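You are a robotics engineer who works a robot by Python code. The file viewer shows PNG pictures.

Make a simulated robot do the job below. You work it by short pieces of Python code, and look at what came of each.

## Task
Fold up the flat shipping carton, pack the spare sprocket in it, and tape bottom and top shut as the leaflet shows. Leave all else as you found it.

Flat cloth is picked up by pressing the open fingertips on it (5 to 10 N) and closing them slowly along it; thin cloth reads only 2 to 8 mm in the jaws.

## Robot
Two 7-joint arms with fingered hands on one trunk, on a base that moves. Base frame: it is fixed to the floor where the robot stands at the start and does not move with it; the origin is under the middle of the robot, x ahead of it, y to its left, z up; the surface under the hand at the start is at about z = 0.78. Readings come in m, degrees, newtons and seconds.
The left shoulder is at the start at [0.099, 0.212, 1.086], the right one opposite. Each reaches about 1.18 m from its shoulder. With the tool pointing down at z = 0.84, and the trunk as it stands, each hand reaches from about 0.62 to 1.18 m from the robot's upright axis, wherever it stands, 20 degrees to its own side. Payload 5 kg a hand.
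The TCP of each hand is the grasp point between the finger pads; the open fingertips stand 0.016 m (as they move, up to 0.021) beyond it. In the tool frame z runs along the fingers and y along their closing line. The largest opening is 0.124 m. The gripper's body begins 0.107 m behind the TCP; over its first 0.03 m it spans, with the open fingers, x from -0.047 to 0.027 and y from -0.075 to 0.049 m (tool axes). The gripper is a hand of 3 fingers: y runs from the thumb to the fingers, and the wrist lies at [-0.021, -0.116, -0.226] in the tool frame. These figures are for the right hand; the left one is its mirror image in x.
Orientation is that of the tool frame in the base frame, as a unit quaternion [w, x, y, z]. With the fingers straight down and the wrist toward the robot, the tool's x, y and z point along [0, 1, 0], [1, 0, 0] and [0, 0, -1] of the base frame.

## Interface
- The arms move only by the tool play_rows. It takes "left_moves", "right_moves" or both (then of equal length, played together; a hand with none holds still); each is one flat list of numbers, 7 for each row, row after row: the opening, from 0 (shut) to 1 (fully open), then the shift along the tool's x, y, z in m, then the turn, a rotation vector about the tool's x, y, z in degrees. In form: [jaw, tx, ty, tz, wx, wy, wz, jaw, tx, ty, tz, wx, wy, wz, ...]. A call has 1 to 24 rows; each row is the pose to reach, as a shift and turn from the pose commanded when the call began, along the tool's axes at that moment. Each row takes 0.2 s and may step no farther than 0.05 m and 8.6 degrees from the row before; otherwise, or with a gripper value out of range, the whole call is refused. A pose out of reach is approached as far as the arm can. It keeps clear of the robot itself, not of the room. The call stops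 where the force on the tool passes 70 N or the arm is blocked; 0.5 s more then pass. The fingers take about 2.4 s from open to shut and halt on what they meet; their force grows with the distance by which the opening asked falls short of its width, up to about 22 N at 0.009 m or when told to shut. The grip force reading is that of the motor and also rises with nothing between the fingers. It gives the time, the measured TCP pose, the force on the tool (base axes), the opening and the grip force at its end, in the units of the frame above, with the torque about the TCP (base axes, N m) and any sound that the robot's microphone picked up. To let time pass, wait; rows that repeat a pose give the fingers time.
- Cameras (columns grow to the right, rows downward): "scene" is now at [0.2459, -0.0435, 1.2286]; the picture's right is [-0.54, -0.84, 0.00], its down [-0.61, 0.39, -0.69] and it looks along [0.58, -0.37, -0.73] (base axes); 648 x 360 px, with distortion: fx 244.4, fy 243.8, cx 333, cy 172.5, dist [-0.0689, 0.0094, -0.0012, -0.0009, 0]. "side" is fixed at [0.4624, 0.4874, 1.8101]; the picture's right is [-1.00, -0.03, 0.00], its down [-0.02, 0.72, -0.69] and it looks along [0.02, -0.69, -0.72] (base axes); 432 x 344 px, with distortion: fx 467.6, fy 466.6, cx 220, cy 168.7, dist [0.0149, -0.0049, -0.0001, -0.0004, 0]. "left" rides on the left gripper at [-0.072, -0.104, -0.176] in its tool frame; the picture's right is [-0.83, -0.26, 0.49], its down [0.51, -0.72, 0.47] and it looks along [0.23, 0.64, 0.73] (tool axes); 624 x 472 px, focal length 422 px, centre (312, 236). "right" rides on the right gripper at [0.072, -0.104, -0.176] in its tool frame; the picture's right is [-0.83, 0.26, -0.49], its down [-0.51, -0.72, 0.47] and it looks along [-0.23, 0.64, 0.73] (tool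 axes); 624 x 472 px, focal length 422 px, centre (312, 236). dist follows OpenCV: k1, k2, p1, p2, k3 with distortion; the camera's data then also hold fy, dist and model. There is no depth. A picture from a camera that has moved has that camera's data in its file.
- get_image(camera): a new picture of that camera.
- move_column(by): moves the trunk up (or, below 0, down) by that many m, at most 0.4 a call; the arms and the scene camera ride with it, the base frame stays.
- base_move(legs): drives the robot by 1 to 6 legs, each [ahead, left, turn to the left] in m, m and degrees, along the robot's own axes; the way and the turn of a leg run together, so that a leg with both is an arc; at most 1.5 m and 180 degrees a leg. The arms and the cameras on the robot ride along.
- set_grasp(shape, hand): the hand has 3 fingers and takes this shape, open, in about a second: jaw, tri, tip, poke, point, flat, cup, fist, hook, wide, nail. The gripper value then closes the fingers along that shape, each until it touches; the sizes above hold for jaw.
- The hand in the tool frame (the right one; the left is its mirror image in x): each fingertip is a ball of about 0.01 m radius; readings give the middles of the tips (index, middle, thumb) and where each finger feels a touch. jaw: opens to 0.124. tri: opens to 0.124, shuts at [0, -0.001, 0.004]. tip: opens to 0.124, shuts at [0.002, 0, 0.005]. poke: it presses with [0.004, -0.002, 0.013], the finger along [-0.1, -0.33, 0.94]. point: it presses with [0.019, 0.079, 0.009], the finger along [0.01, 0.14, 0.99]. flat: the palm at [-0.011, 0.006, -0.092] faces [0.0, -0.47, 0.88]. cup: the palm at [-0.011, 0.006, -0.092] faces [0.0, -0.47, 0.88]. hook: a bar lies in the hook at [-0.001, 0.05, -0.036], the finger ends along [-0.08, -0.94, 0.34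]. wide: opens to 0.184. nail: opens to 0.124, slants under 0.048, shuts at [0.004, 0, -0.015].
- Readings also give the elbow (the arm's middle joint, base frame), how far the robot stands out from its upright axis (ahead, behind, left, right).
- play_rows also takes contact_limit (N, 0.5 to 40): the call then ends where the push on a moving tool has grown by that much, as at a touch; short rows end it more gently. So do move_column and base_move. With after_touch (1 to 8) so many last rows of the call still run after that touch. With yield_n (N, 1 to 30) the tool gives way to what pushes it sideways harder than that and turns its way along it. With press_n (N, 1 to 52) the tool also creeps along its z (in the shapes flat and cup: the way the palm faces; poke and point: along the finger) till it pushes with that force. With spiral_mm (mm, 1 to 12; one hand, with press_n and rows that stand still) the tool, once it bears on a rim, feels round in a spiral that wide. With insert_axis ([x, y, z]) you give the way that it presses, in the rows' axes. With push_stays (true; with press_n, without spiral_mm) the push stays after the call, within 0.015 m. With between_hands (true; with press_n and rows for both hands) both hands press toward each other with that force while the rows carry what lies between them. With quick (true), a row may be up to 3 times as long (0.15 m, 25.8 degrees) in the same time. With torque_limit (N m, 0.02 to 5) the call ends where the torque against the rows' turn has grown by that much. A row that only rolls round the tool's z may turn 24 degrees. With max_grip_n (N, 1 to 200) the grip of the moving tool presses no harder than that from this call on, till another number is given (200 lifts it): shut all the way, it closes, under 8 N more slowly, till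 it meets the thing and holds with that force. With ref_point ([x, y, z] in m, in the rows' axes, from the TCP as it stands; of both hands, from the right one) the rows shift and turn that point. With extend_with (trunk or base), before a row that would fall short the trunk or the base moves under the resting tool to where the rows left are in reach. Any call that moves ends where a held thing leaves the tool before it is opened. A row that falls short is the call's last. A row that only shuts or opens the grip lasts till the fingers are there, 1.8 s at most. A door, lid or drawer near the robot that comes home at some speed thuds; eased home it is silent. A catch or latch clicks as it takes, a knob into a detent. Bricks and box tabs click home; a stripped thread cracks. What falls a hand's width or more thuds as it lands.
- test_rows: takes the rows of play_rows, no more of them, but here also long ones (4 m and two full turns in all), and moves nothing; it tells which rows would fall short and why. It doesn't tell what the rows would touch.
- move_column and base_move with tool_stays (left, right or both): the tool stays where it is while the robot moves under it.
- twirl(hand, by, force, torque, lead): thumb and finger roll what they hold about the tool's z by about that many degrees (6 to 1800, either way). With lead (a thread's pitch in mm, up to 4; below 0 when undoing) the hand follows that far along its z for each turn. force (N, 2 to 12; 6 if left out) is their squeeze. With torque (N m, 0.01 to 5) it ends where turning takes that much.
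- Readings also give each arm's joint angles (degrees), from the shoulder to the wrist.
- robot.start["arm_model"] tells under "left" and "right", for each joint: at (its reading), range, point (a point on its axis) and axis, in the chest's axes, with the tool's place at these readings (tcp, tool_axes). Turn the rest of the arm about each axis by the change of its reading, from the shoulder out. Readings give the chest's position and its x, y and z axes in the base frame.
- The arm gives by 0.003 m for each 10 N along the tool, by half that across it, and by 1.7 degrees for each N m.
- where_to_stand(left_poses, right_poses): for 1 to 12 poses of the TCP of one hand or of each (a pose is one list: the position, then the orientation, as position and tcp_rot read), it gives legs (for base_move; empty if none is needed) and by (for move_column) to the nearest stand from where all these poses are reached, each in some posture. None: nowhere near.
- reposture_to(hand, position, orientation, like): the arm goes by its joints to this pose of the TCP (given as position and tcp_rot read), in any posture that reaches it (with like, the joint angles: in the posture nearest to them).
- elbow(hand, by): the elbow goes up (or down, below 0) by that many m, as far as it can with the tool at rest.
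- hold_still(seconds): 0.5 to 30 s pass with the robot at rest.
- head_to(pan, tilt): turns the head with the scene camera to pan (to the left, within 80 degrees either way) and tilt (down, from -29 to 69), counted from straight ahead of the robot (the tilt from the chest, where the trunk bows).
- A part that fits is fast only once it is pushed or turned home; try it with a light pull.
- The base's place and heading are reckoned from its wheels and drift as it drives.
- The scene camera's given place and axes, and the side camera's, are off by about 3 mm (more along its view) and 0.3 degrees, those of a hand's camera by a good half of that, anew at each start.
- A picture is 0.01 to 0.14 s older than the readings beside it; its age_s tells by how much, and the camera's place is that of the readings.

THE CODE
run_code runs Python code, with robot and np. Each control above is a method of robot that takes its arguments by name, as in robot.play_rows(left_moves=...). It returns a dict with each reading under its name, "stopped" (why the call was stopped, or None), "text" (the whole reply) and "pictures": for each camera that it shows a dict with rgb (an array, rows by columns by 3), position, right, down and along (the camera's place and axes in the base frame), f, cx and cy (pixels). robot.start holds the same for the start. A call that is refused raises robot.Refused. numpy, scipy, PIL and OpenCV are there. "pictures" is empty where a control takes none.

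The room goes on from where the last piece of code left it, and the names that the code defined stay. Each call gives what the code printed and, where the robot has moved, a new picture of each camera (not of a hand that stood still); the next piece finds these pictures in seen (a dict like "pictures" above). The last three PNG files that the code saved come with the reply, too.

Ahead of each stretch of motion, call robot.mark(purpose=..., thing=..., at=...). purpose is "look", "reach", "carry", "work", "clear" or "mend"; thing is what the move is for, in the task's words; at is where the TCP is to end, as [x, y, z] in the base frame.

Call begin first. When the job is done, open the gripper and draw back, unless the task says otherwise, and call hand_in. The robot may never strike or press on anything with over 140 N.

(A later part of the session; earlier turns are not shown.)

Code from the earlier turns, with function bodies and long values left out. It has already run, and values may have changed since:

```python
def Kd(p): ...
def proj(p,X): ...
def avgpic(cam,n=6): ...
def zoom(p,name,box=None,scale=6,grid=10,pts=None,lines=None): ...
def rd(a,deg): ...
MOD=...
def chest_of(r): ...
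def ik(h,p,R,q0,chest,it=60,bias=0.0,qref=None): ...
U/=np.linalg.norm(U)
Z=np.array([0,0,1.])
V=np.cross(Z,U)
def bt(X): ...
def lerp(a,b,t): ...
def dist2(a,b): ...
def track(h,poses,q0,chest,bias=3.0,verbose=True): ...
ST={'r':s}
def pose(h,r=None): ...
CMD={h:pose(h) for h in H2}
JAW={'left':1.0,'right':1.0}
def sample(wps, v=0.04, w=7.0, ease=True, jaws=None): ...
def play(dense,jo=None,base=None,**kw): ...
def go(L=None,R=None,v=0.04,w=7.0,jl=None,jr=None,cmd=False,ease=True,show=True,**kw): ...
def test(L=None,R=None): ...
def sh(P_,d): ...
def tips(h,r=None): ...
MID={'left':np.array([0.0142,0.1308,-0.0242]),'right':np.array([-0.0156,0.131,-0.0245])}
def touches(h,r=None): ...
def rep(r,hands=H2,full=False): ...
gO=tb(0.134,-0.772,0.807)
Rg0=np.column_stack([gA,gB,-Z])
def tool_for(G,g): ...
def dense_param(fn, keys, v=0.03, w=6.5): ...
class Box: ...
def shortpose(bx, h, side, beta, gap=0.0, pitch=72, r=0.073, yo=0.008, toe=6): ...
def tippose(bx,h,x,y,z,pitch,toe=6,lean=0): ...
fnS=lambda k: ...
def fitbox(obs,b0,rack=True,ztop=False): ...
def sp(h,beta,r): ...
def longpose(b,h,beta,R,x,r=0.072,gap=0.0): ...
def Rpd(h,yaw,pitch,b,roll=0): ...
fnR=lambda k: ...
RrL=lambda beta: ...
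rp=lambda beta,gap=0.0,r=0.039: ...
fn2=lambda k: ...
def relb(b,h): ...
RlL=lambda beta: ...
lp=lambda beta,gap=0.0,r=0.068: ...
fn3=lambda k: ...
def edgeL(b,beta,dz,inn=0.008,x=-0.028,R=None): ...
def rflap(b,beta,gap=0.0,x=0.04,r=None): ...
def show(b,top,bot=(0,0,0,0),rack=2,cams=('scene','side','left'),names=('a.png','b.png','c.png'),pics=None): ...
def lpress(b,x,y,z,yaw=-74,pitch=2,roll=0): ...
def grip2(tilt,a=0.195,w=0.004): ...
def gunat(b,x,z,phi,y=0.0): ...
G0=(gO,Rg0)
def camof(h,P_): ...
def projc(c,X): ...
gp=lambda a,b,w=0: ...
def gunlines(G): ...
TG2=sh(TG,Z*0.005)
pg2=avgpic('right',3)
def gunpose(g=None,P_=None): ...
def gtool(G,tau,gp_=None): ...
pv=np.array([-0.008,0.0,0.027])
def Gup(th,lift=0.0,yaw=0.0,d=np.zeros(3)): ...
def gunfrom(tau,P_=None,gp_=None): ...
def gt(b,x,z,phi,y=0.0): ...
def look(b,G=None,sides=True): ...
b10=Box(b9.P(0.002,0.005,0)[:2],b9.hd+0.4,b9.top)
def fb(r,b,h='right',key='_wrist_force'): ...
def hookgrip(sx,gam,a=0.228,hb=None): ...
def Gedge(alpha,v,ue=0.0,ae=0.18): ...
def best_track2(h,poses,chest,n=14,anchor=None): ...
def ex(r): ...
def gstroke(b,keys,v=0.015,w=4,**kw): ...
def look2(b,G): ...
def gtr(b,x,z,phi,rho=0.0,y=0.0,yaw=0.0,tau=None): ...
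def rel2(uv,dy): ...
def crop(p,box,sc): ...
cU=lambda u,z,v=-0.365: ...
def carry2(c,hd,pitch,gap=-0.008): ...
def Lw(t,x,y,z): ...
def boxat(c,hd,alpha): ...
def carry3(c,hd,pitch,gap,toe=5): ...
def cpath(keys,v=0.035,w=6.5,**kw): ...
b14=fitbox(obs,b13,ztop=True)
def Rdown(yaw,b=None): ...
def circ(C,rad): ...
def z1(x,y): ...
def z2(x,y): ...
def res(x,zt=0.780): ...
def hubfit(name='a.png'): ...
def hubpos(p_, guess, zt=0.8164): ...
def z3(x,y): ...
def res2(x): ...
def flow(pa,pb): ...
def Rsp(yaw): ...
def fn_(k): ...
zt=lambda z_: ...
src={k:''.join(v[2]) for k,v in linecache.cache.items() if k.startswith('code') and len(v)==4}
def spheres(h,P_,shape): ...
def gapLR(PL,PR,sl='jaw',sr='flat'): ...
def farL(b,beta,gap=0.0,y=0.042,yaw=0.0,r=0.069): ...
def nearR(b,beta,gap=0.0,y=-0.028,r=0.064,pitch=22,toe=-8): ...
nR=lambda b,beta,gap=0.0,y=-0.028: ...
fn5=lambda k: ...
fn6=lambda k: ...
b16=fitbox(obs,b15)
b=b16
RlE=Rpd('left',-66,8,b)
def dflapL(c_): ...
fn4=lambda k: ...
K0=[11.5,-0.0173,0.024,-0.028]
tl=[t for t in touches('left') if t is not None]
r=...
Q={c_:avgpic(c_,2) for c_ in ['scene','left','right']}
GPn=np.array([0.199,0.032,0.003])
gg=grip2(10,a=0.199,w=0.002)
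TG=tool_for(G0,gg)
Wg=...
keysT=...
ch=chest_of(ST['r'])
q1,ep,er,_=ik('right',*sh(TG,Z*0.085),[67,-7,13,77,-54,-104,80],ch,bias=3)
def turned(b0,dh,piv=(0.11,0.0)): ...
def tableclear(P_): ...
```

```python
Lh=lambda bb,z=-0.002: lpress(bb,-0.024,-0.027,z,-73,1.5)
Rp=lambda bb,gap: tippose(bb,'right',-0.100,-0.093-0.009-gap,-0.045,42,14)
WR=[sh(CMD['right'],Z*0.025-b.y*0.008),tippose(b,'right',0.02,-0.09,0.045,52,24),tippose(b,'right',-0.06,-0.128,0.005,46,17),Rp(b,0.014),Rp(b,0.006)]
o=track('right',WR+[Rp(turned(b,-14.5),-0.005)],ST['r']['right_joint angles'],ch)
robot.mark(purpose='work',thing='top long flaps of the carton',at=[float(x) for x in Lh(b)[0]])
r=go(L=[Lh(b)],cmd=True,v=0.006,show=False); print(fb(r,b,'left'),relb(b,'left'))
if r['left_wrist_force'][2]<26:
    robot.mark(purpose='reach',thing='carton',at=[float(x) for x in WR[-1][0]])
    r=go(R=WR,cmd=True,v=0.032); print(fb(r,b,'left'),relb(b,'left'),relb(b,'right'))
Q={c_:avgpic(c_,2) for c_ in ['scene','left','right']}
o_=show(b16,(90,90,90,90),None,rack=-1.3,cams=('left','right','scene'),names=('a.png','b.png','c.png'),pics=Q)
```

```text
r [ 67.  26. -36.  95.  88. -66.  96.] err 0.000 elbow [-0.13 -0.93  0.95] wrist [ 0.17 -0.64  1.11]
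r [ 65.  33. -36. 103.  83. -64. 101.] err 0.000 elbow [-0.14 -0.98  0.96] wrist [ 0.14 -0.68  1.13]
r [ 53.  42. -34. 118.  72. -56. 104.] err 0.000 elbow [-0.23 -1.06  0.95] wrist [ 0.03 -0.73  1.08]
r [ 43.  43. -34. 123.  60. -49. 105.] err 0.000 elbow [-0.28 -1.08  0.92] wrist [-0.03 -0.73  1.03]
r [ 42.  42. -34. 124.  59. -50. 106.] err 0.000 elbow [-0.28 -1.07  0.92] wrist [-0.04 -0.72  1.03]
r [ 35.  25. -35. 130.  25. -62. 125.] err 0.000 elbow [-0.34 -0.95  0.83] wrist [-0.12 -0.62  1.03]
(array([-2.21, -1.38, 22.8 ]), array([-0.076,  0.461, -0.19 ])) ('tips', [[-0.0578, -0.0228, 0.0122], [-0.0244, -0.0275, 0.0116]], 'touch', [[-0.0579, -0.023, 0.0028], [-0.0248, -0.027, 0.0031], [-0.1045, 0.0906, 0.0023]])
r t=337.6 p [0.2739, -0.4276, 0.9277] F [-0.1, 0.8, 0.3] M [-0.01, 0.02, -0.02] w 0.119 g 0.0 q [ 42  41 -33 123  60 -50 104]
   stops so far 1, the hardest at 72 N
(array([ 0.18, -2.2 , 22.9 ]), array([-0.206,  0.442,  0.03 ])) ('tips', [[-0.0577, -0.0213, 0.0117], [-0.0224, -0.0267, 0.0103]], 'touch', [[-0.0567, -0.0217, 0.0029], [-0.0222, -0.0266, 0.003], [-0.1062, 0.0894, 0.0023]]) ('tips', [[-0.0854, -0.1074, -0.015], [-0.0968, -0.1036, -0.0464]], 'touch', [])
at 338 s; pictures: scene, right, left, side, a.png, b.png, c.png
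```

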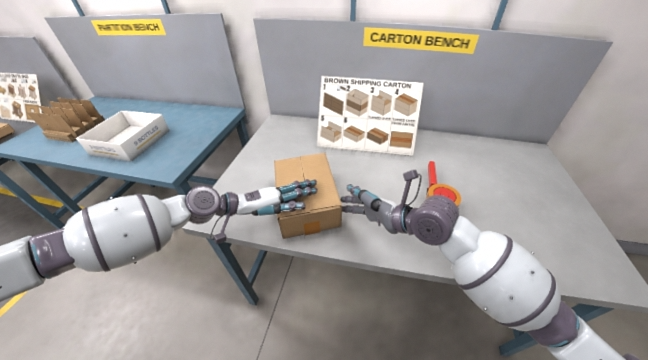

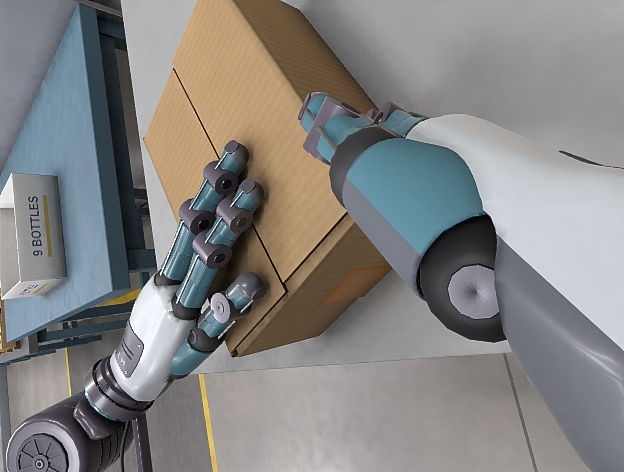

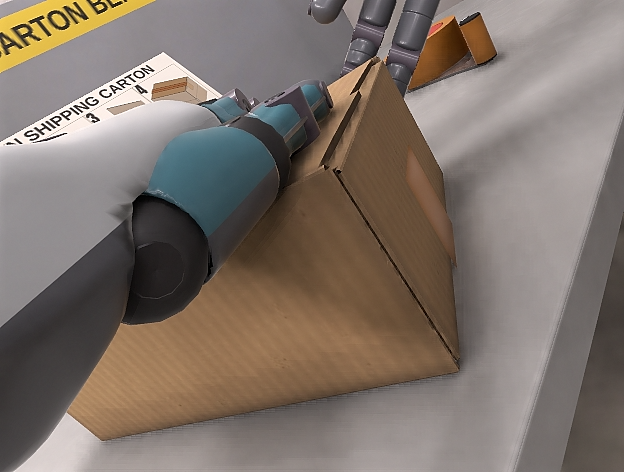

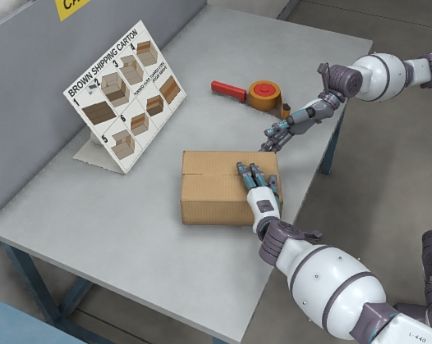

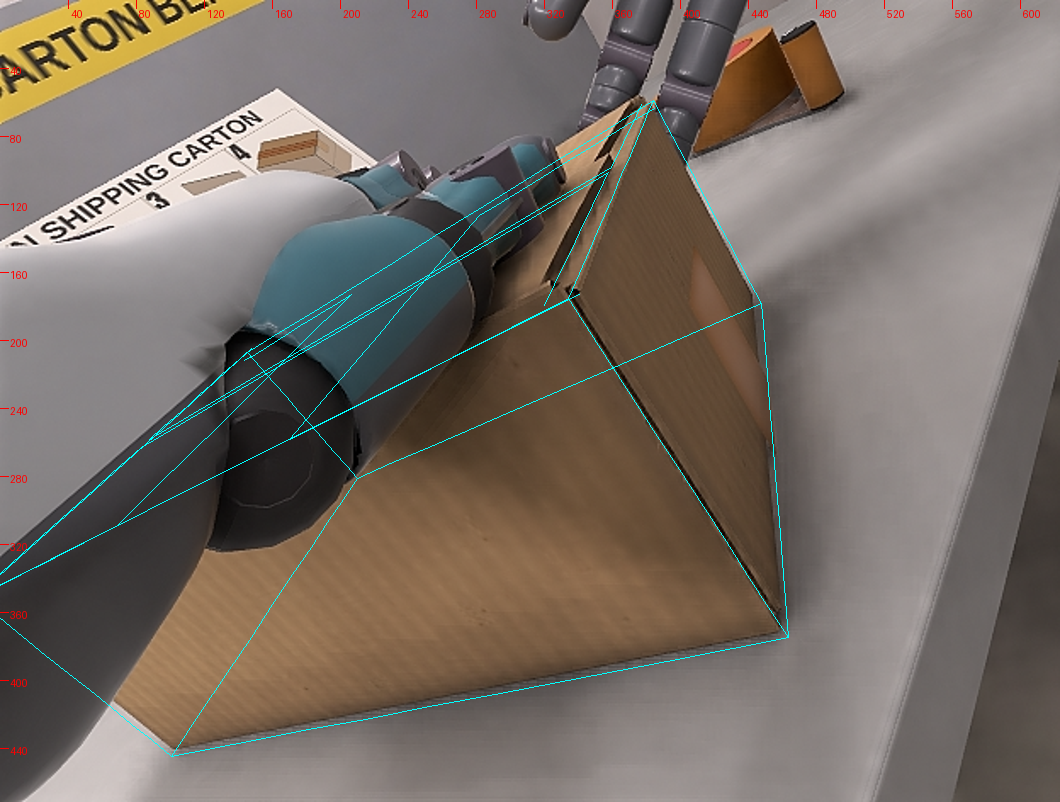

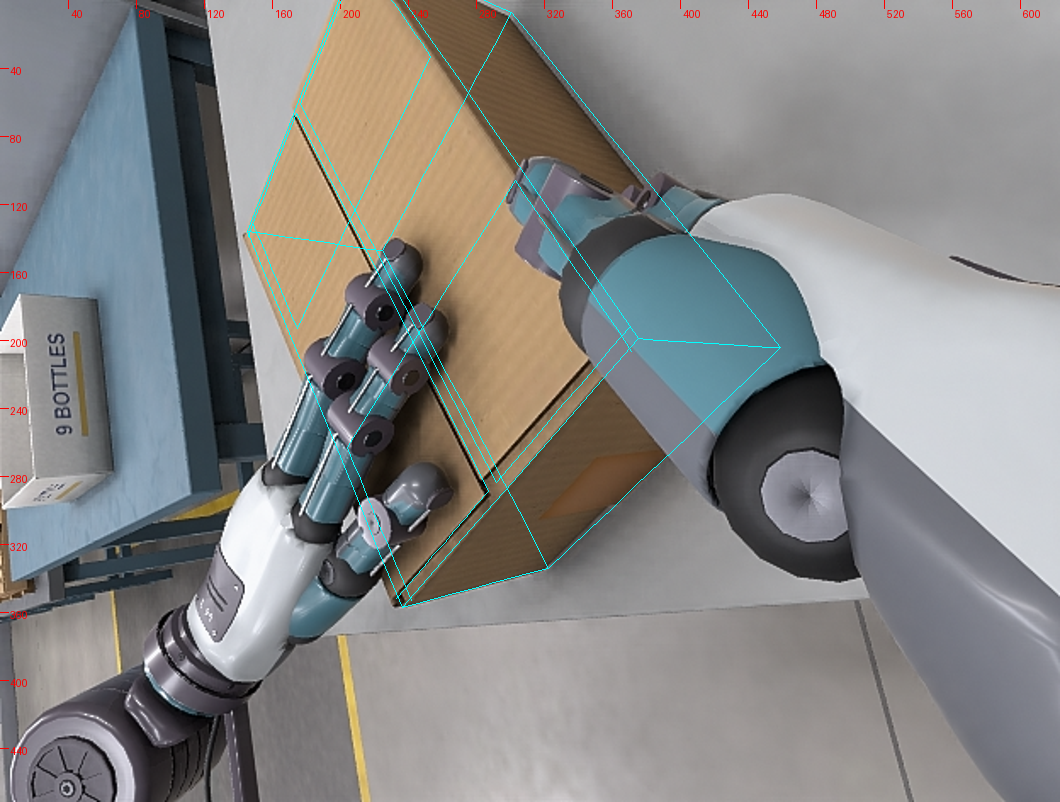

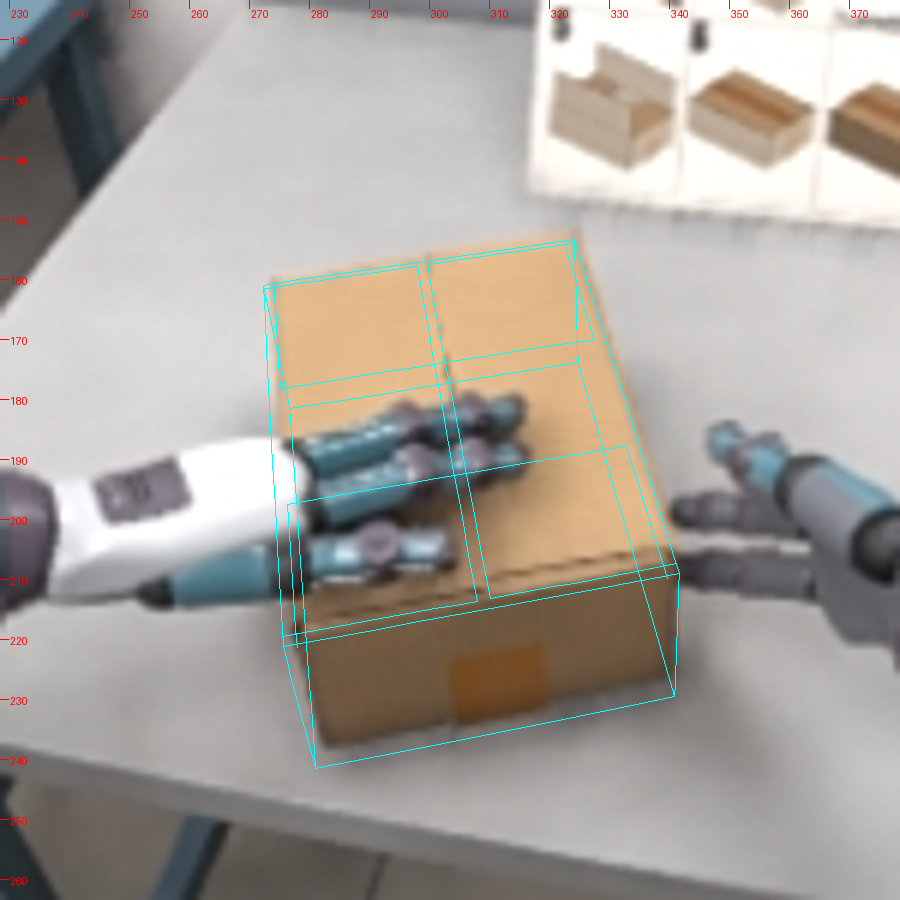

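```python
fn7=lambda k:{'left':Lh(turned(b16,k[0])),'right':Rp(turned(b16,k[0]),k[1])}
robot.mark(purpose='work',thing='carton',at=[float(x) for x in Rp(turned(b16,-14.5),-0.006)[0]])
r=play(dense_param(fn7,[(0,0.006),(0,-0.003),(-4,-0.007),(-14.5,-0.007)],v=0.008,w=2.2),None,dict(CMD)); rep(r)
b17=turned(b16,-14.5); b=b17
print(fb(r,b,'left'),relb(b,'left')); print(fb(r,b,'right'),relb(b,'right'))
Q={c_:avgpic(c_,2) for c_ in ['scene','left','right']}
o_=show(b17,(90,90,90,90),None,rack=-1.3,cams=('left','right','scene'),names=('a.png','b.png','c.png'),pics=Q)
```

```text
l t=340.6 p [0.403, -0.2631, 0.812] F [-5.8, 2.9, 25.9] M [-0.29, 0.27, 0.03] w 0.0001 g 0.0 q [ 70  57 -65  91 133 -43 -81]
   touch [array([ 0.3929, -0.3551,  0.8865]), array([ 0.4238, -0.3664,  0.8855]), array([ 0.3673, -0.2344,  0.8856])]
r t=340.6 p [0.2723, -0.3465, 0.9258] F [-1.7, -9.5, -2.8] M [-0.68, 0.29, -0.78] w 0.119 g 0.1 q [ 35  25 -36 130  24 -63 126]
   touch [array([ 0.3459, -0.418 ,  0.867 ]), array([ 0.3359, -0.4161,  0.834 ]), None]
   stops so far 1, the hardest at 72 N
(array([-6.33,  1.41, 25.9 ]), array([-0.347,  0.192,  0.03 ])) ('tips', [[-0.0589, -0.0208, 0.0133], [-0.0256, -0.0258, 0.0125]], 'touch', [[-0.0579, -0.0219, 0.0048], [-0.0252, -0.0253, 0.0038], [-0.112, 0.089, 0.0039]])
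(array([ 0.65, -9.63, -2.8 ]), array([-0.73 ,  0.116, -0.78 ])) ('tips', [[-0.0877, -0.1032, -0.0151], [-0.0985, -0.1024, -0.0485]], 'touch', [[-0.0883, -0.0943, -0.0147], [-0.0984, -0.0949, -0.0477], None])
at 341 s; pictures: scene, right, left, side, a.png, b.png, c.png
```

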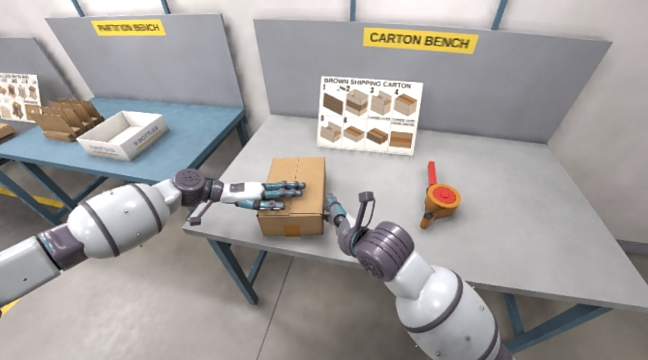

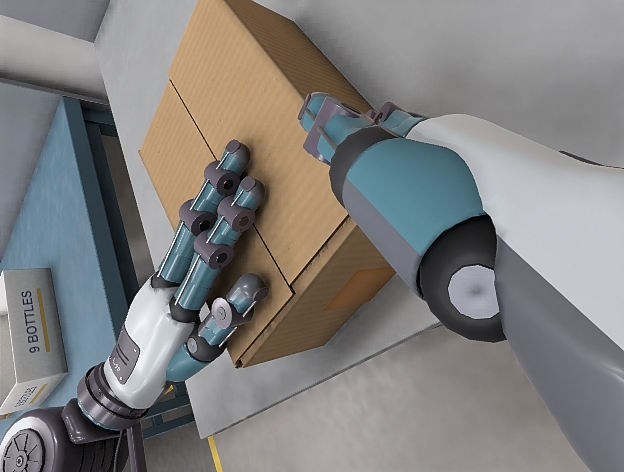

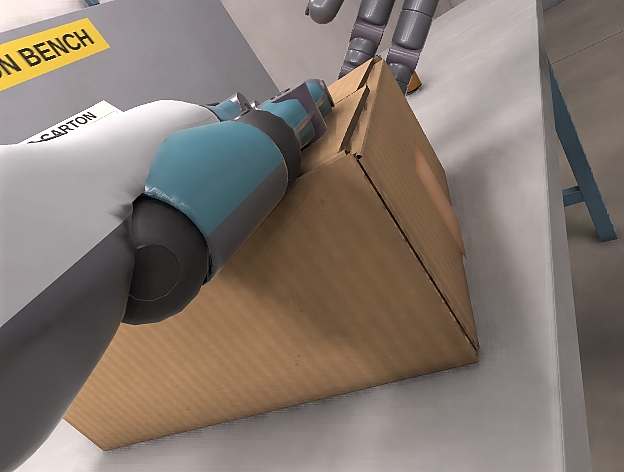

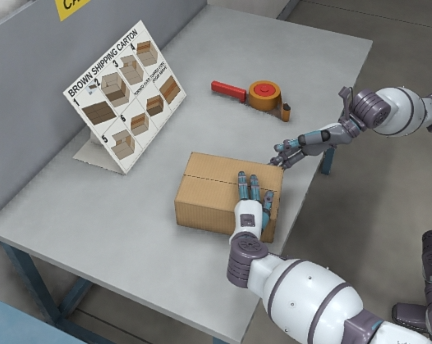

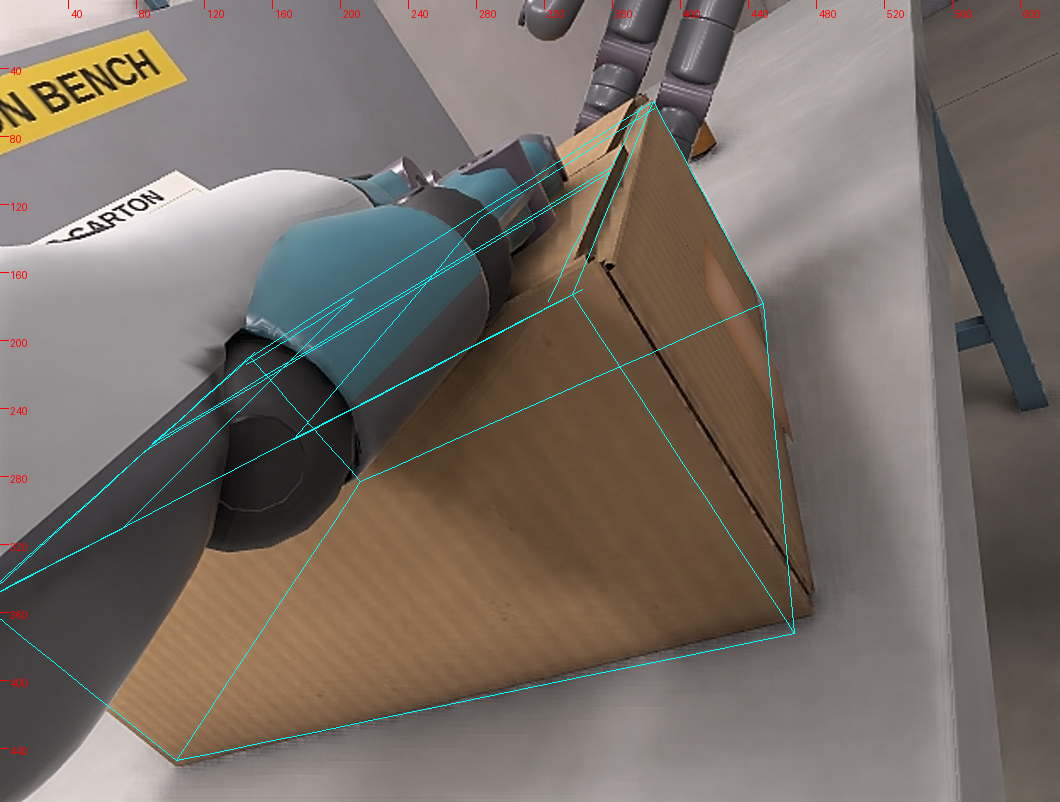

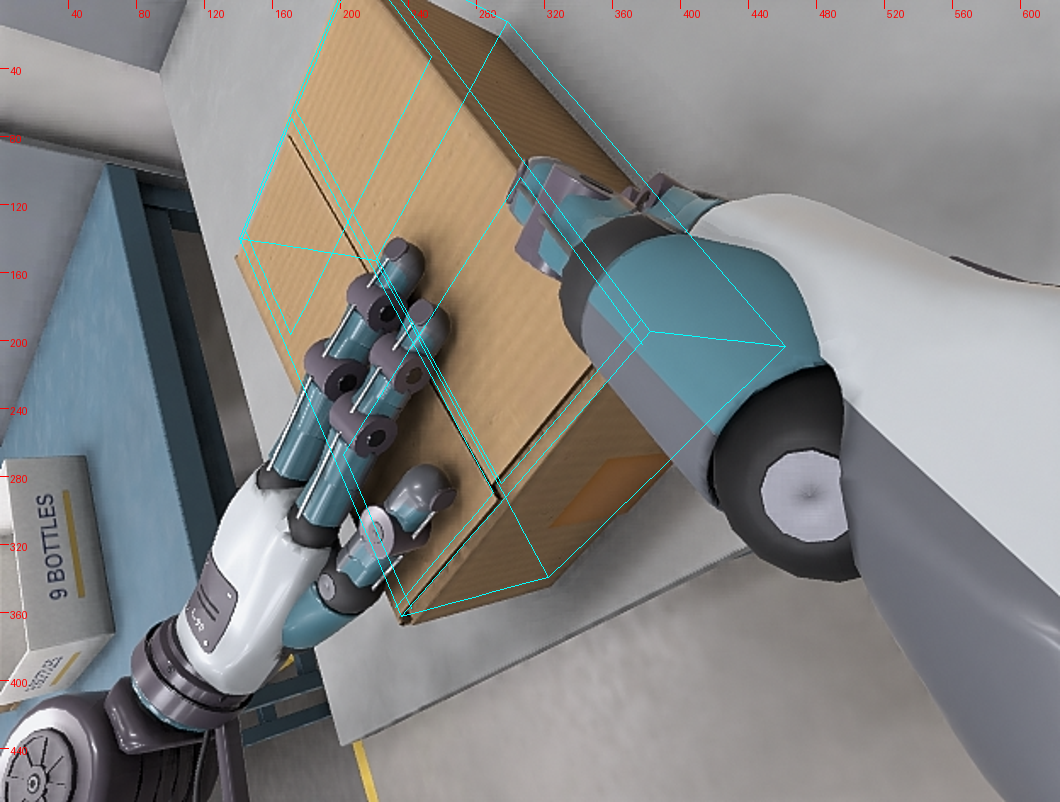

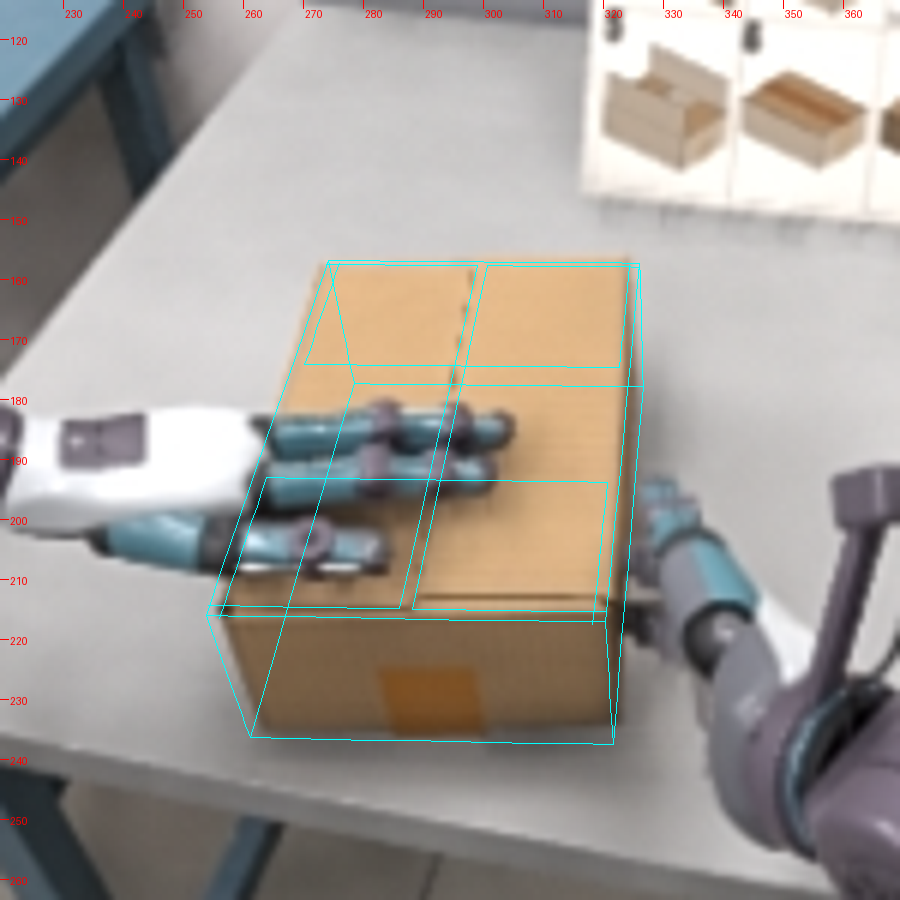

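```python
gg=grip2(10,a=0.199,w=0.002); gg=(gg[0]+[0,-0.001,0],gg[1]); TG=tool_for(G0,gg); TG2=sh(TG,Z*0.005)
cur=CMD['right']
VIEW=(TG[0]+Z*0.115-Rg0[:,0]*0.025-Rg0[:,1]*0.03,lerp(cur,TG,0.93)[1])
off=Rp(b,0.035); off=sh(off,Z*0.008)
mid=lerp(off,VIEW,0.5); mid=(mid[0]+Z*0.035,mid[1])
WR=[off,mid,VIEW]
ch=chest_of(ST['r'])
dd,_=sample({'right':[cur]+WR},0.045,8)
o=track('right',dd['right'],ST['r']['right_joint angles'],ch,verbose=False)
for P_,(q_,e_,p_) in zip(dd['right'],o):
    S_=spheres('right',P_,'flat')
    print(np.round(q_).astype(int),'%.3f'%e_,'mid',np.round(bt(P_[0]+P_[1]@MID['right']),3),np.round(b.inv(P_[0]+P_[1]@MID['right'])[:2],3),'zmin',round(min(c_[2]-r_ for c_,r_ in S_),3),'umax',round(max(bt(c_)[0]+r_ for c_,r_ in S_),3))
print(np.round(bt(TG[0]),3), np.round(bt(gO),3), np.round([Rg0[:,i]@U for i in range(3)],2),np.round([Rg0[:,i]@V for i in range(3)],2))
test(R=WR)
```

```text
[ 33  25 -32 131  27 -63 122] 0.000 mid [ 0.076 -0.477  0.841] [-0.102 -0.116] zmin 0.83 umax 0.098
[ 33  26 -27 133  30 -68 121] 0.000 mid [ 0.085 -0.523  0.848] [-0.099 -0.162] zmin 0.837 umax 0.108
[ 35  26 -24 134  30 -78 123] 0.000 mid [ 0.1   -0.57   0.858] [-0.09  -0.212] zmin 0.847 umax 0.124
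[ 40  26 -22 133  30 -87 124] 0.000 mid [ 0.12  -0.614  0.868] [-0.076 -0.258] zmin 0.857 umax 0.146
[ 45  27 -23 130  30 -95 126] 0.000 mid [ 0.143 -0.655  0.88 ] [-0.058 -0.301] zmin 0.869 umax 0.171
[  51   29  -24  126   31 -101  128] 0.000 mid [ 0.165 -0.695  0.892] [-0.041 -0.343] zmin 0.881 umax 0.195
[  57   32  -27  122   31 -106  130] 0.000 mid [ 0.185 -0.733  0.902] [-0.026 -0.384] zmin 0.891 umax 0.22
[  62   35  -32  117   33 -109  132] 0.000 mid [ 0.203 -0.771  0.911] [-0.013 -0.424] zmin 0.9 umax 0.244
[  68   37  -37  111   34 -112  133] 0.000 mid [ 0.221 -0.808  0.919] [-0.    -0.463] zmin 0.908 umax 0.269
[  77   40  -47  105   38 -112  137] 0.000 mid [ 0.239 -0.842  0.924] [ 0.013 -0.499] zmin 0.913 umax 0.293
[  84   42  -57   98   41 -112  139] 0.000 mid [ 0.258 -0.874  0.927] [ 0.028 -0.533] zmin 0.916 umax 0.318
[  90   41  -66   90   42 -112  139] 0.000 mid [ 0.277 -0.904  0.929] [ 0.043 -0.565] zmin 0.918 umax 0.345
[  94   40  -71   85   44 -111  139] 0.000 mid [ 0.287 -0.918  0.929] [ 0.051 -0.581] zmin 0.918 umax 0.367
[ 0.331 -0.817  0.805] [ 0.134 -0.772  0.807] [ 1.   -0.06  0.  ] [-0.06 -1.    0.  ]
every row is in reach
right fingertips at the last pose, as now bent (base frame): [[0.41, -0.916, 0.932], [0.377, -0.917, 0.919], [0.452, -0.883, 0.972]]
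at 341 s; pictures: scene, side
```

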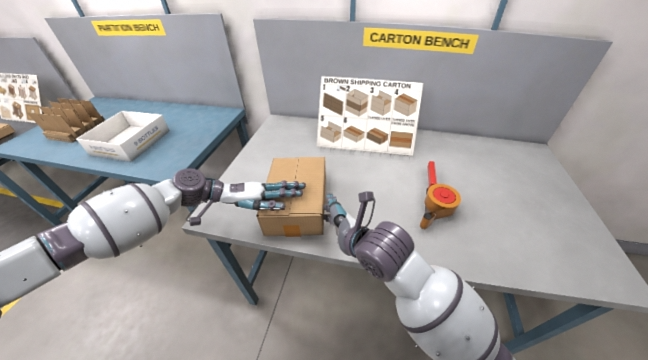

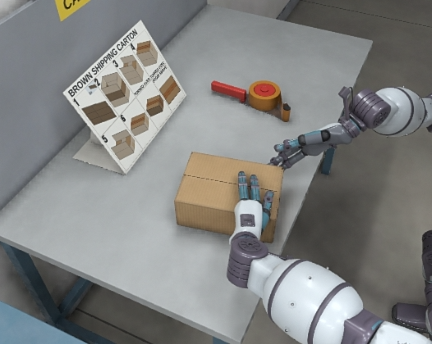

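```python
robot.mark(purpose='reach',thing='tape gun',at=[float(x) for x in TG2[0]])
r=go(R=WR,cmd=True,v=0.045,w=8); 
if not r['stopped']:
    r=robot.set_grasp(shape='jaw',hand='right'); rep(r); JAW['right']=1.0
print(dist2(pose('right'),VIEW),fb(r,b,'left'),relb(b,'left'))
pg=avgpic('right',3); zoom(pg,'a.png',(60,100,624,472),2.0,20,lines=gunlines(G0))
Q={c_:avgpic(c_,4) for c_ in ['scene','left','side']}
o_=show(b17,(90,90,90,90),None,rack=-1.3,cams=('left','scene'),names=('b.png','c.png'),pics=Q)
```

```text
r t=344.6 p [0.4373, -0.8057, 0.9134] F [0.3, -0.8, 0.6] M [0.02, -0.01, 0.04] w 0.0001 g 0.1 q [  85   36  -57   84   32 -115  132]
   stops so far 1, the hardest at 72 N
l t=345.4 p [0.4059, -0.2634, 0.8112] F [-0.9, 0.7, 24.3] M [-0.28, 0.58, -0.24] w 0.1191 g 0.1 q [ 71  56 -65  90 133 -44 -81]
   touch [array([ 0.3956, -0.3555,  0.8851]), array([ 0.4264, -0.3678,  0.8848]), array([ 0.3732, -0.237 ,  0.8855])]
r t=345.4 p [0.4372, -0.8052, 0.9136] F [0.8, 0.8, 0.3] M [-0.02, -0.01, -0.02] w 0.1179 g 0.1 q [  85   36  -57   84   32 -115  132]
   stops so far 1, the hardest at 72 N
(np.float64(0.009752914276478324), np.float64(0.9776693452878991)) (array([-1.04,  0.46, 24.3 ]), array([-0.412,  0.495, -0.24 ])) ('tips', [[-0.0555, -0.0217, 0.0117], [-0.0215, -0.0261, 0.0117]], 'touch', [[-0.0552, -0.0216, 0.0034], [-0.0223, -0.0261, 0.0031], [-0.1057, 0.0879, 0.0038]])
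at 346 s; pictures: scene, right, left, side, a.png, b.png, c.png
```

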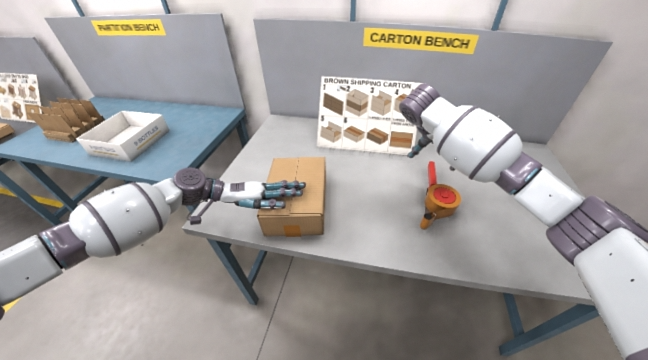

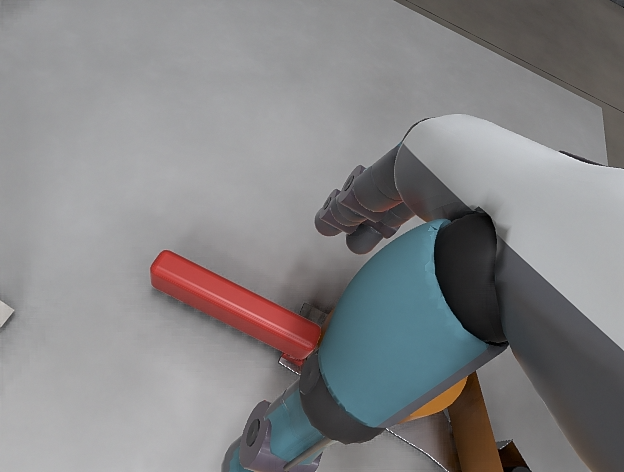

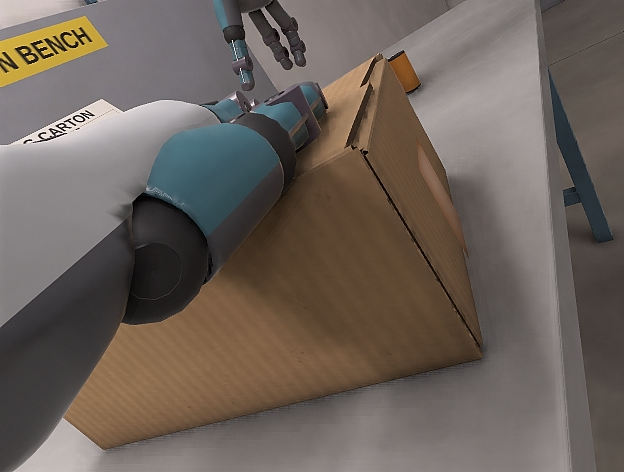

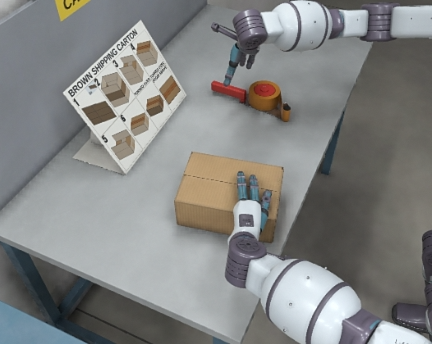

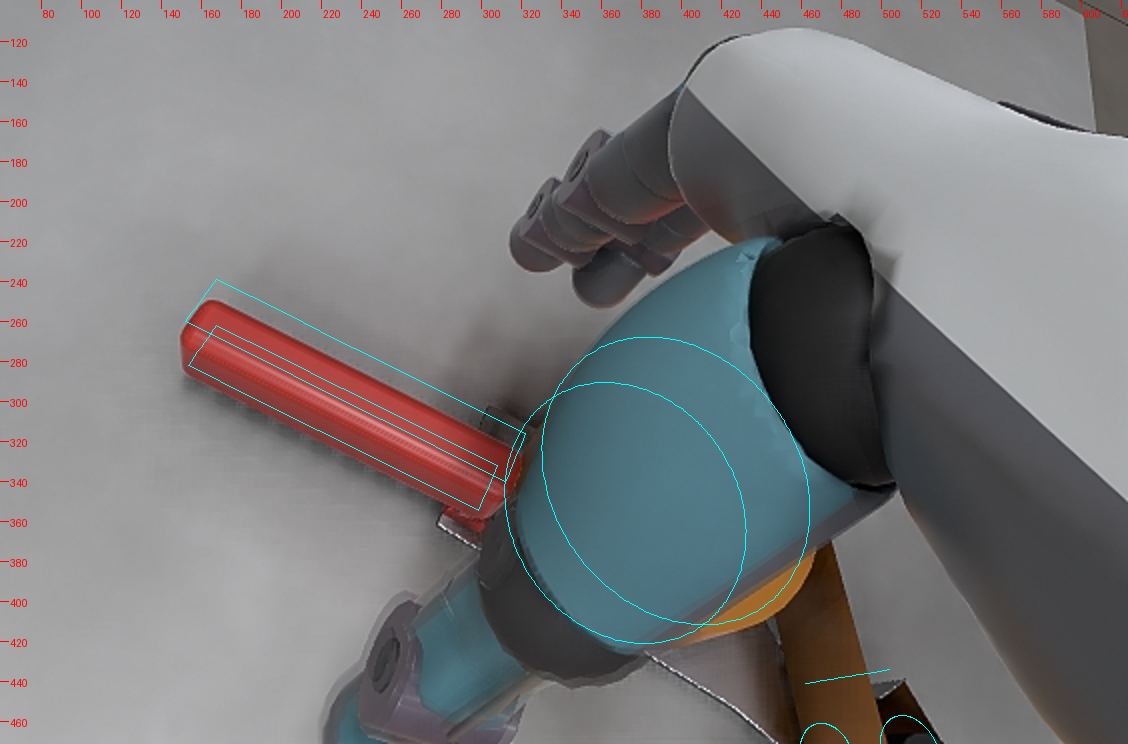

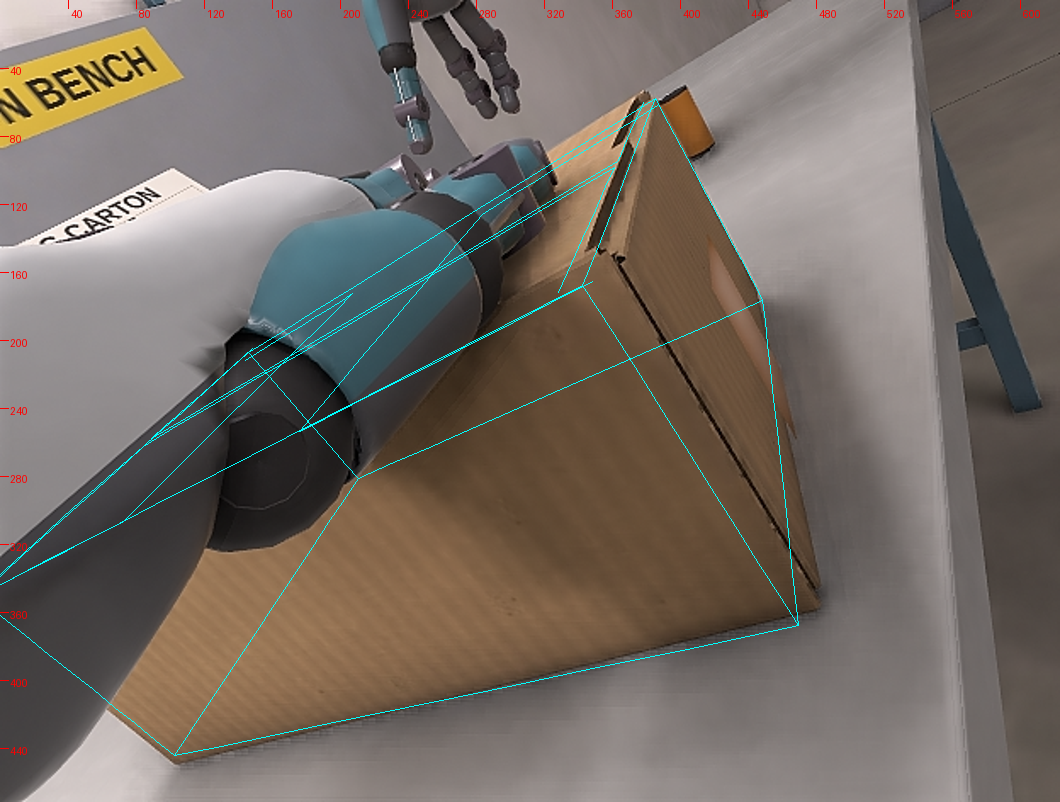

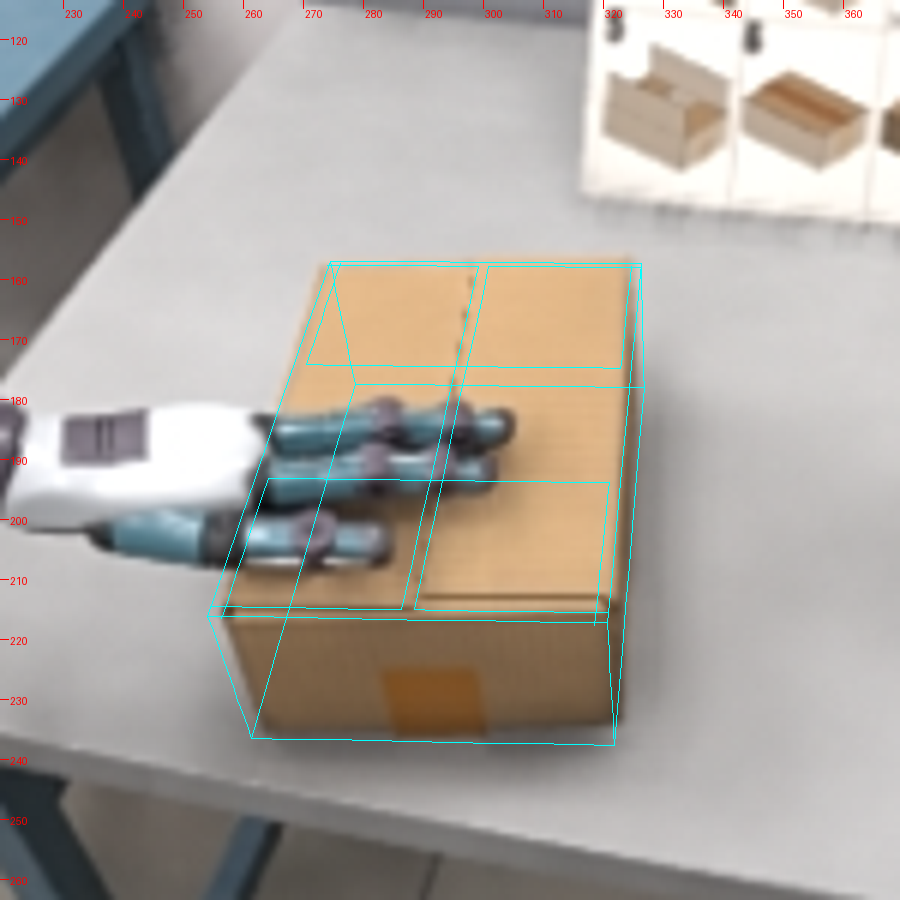

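```python
zoom(Q['left'],'a.png',(330,40,500,200),6,10); zoom(Q['side'],'b.png',(165,140,295,255),8,5); zoom(Q['left'],'c.png',(380,200,520,380),5,10)
```

```text
at 346 s; pictures: a.png, b.png, c.png
```

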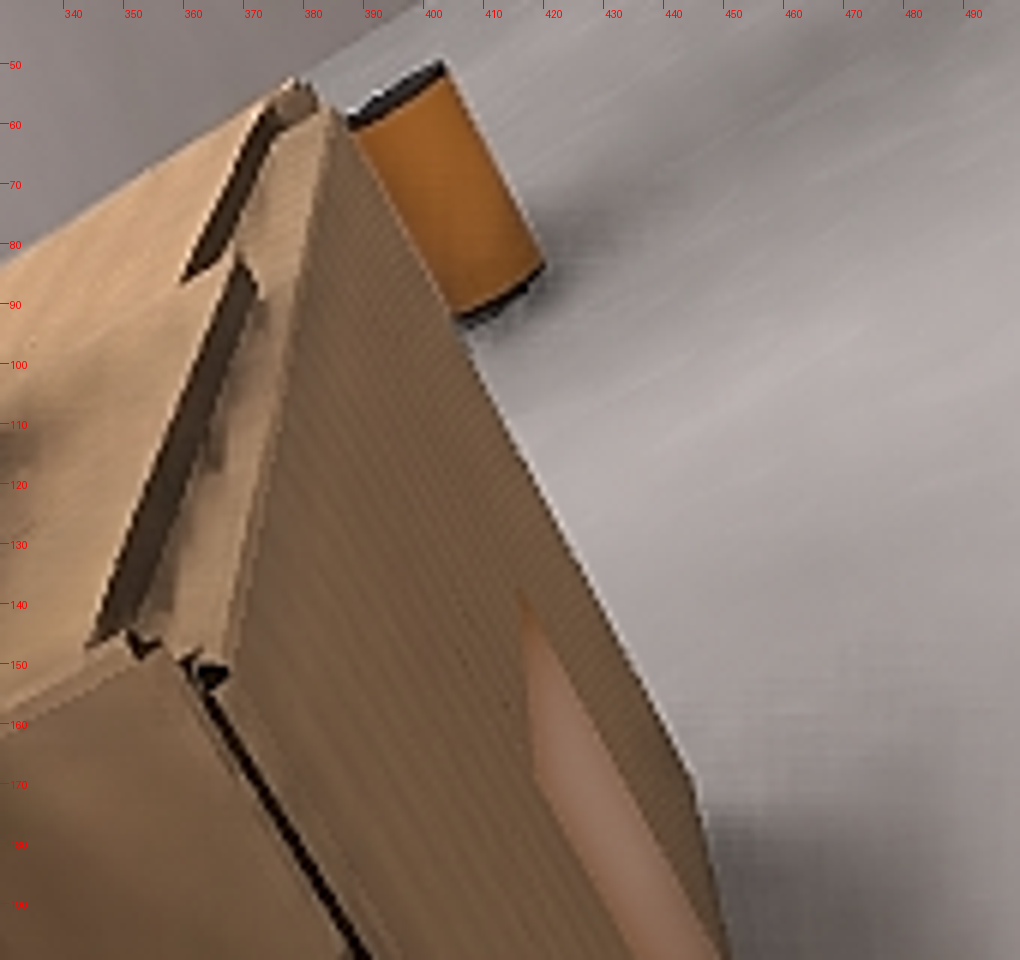

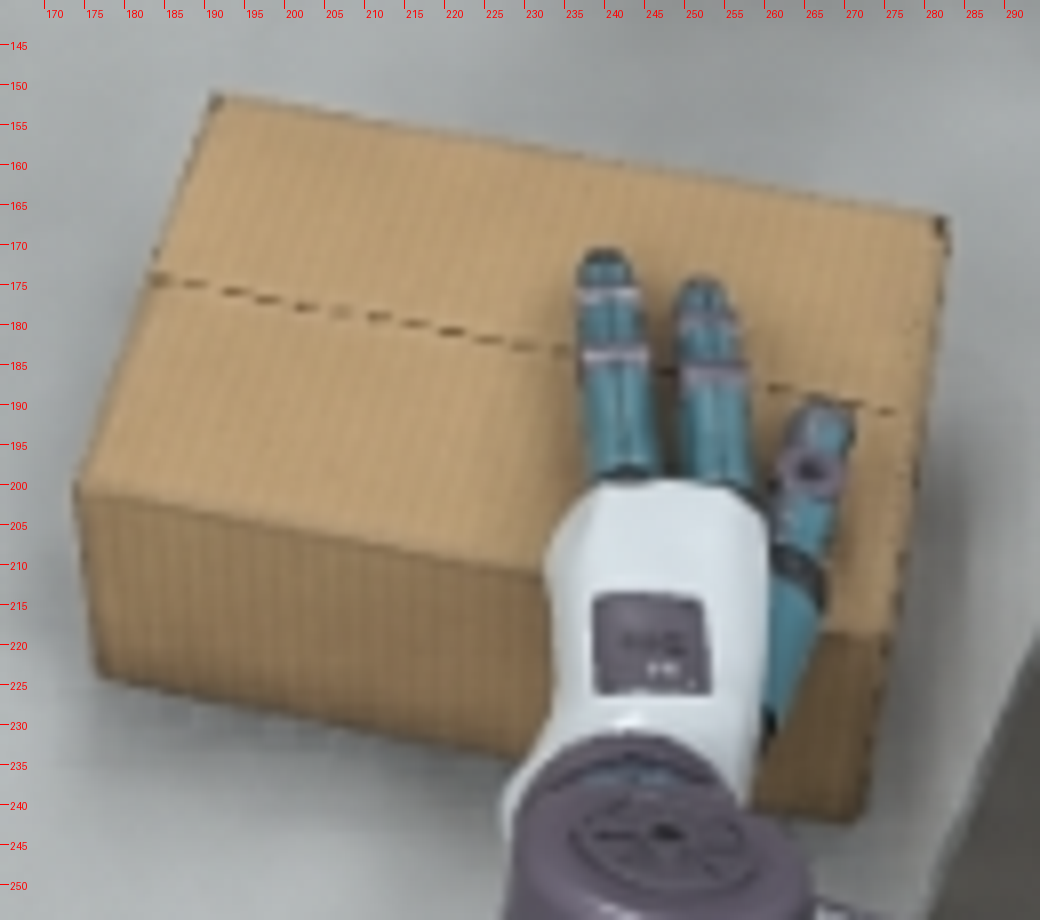

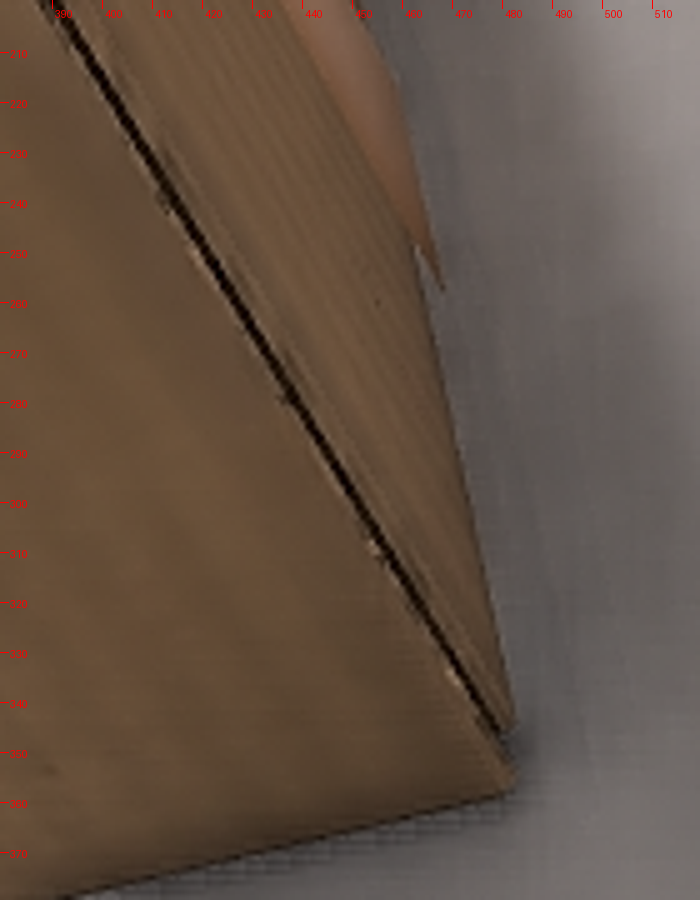

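```python
Ln,Sd=Q['left'],Q['side']
oL=[(Ln,(367,151),(-0.133,0.089,-0.001)),(Ln,(384.5,57),(-0.133,-0.089,-0.001)),(Ln,(482.5,345),(-0.133,0.089,-0.0965)),(Ln,(446,171),(-0.133,-0.089,-0.0965)),(Ln,(483,357),(-0.131,0.093,-0.1005)),(Ln,(103.5,449),(0.131,0.093,-0.1005))]
oS=[(Sd,(191,151.3),(0.132,-0.092,0.001)),(Sd,(282.8,166.5),(-0.132,-0.092,0.001)),(Sd,(173.8,200.3),(0.132,0.092,0.001)),(Sd,(276,218.7),(-0.132,0.092,0.001)),(Sd,(176.5,223.7),(0.132,0.093,-0.1005)),(Sd,(271.7,242.3),(-0.132,0.093,-0.1005))]
f_=lambda o_:[(p_,np.array(uv,float),X) for p_,uv,X in o_]
bL=fitbox(f_(oL),b17); bS=fitbox(f_(oS),b17)
print('in b17:',np.round(b17.inv(bL.c)[:2],4),round(bL.hd-b17.hd,2),np.round(b17.inv(bS.c)[:2],4),round(bS.hd-b17.hd,2))
# side camera against the left fingertips
for t,uv in zip(tips('left'),[(252.6,177.3),(240,173.6),(267.5,192.3)]): print(np.round(proj(Sd,t),1),uv)
```

```text
[  0.4509  -0.3456 -12.0795  -1.7588   0.8817] [ 0.1578 -0.3481] res [-0.   0.   1.2  1.3 -0.4 -1.   0.1  1.  -0.3  0.3  1.1  0.7]
[  0.4593  -0.3457 -11.5818  -2.0766   0.8817] [ 0.1657 -0.3451] res [-0.8 -0.5  0.9 -0.2  0.1 -0.9 -1.2 -0.1 -0.3  0.9  1.3  0.4]
in b17: [-0.004   0.0014] 1.95 [0.0042 0.0033] 2.45
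[254.5 177.7] (252.6, 177.3)
[242.5 174. ] (240, 173.6)
[269.2 192.8] (267.5, 192.3)
at 346 s; pictures: none, as the robot has not moved
```

```python
b18=Box([0.4522,-0.3456],-11.9,b14.top); b=b18
dG=Rg0@np.array([0.0005,-0.0045,0])
G1=(gO+dG,Rg0); TG3=sh(TG2,dG)
CMD['right']=VIEW
robot.mark(purpose='reach',thing='tape gun',at=[float(x) for x in TG3[0]])
r=go(R=[sh(TG3,Z*0.05),TG3],v=0.03,w=6,jr=[0.5,0.5],cmd=True); print(dist2(pose('right'),TG3))
print(np.round([Rg0.T@(t-G1[0]) for t in tips('right')],4))
if not r['stopped'] and not r.get('right_touch') and dist2(pose('right'),TG3)[0]<0.004:
    r=play({'right':[TG3,TG3,TG3]},{'right':[0.0,0.0,0.0]},base={'right':CMD['right']},max_grip_n=200); rep(r,('right',))
    print(np.round([Rg0.T@(t-G1[0]) for t in tips('right')],4)); print([None if t is None else np.round(Rg0.T@(t-G1[0]),4) for t in touches('right')],r['right_fingertips'])
pg2n=avgpic('right',3); zoom(pg2n,'a.png',(100,160,624,472),2.2,20,lines=gunlines(G1)); zoom(pg2,'b.png',(100,160,624,472),2.2,20,lines=gunlines(G0))
```

```text
r t=348.1 p [0.4496, -0.8388, 0.804] F [-0.3, 0.0, -0.6] M [0.01, 0.02, -0.01] w 0.0616 g 0.1 q [  82   32  -60   70   27 -108  132]
   stops so far 1, the hardest at 72 N
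(np.float64(0.009639446571917828), np.float64(0.9838420682568687))
[[ 0.214   0.0671  0.0061]
 [ 0.1912  0.0675  0.0109]
 [ 0.2051 -0.0143  0.0061]]
at 348 s; pictures: scene, right, left, side, a.png, b.png
```

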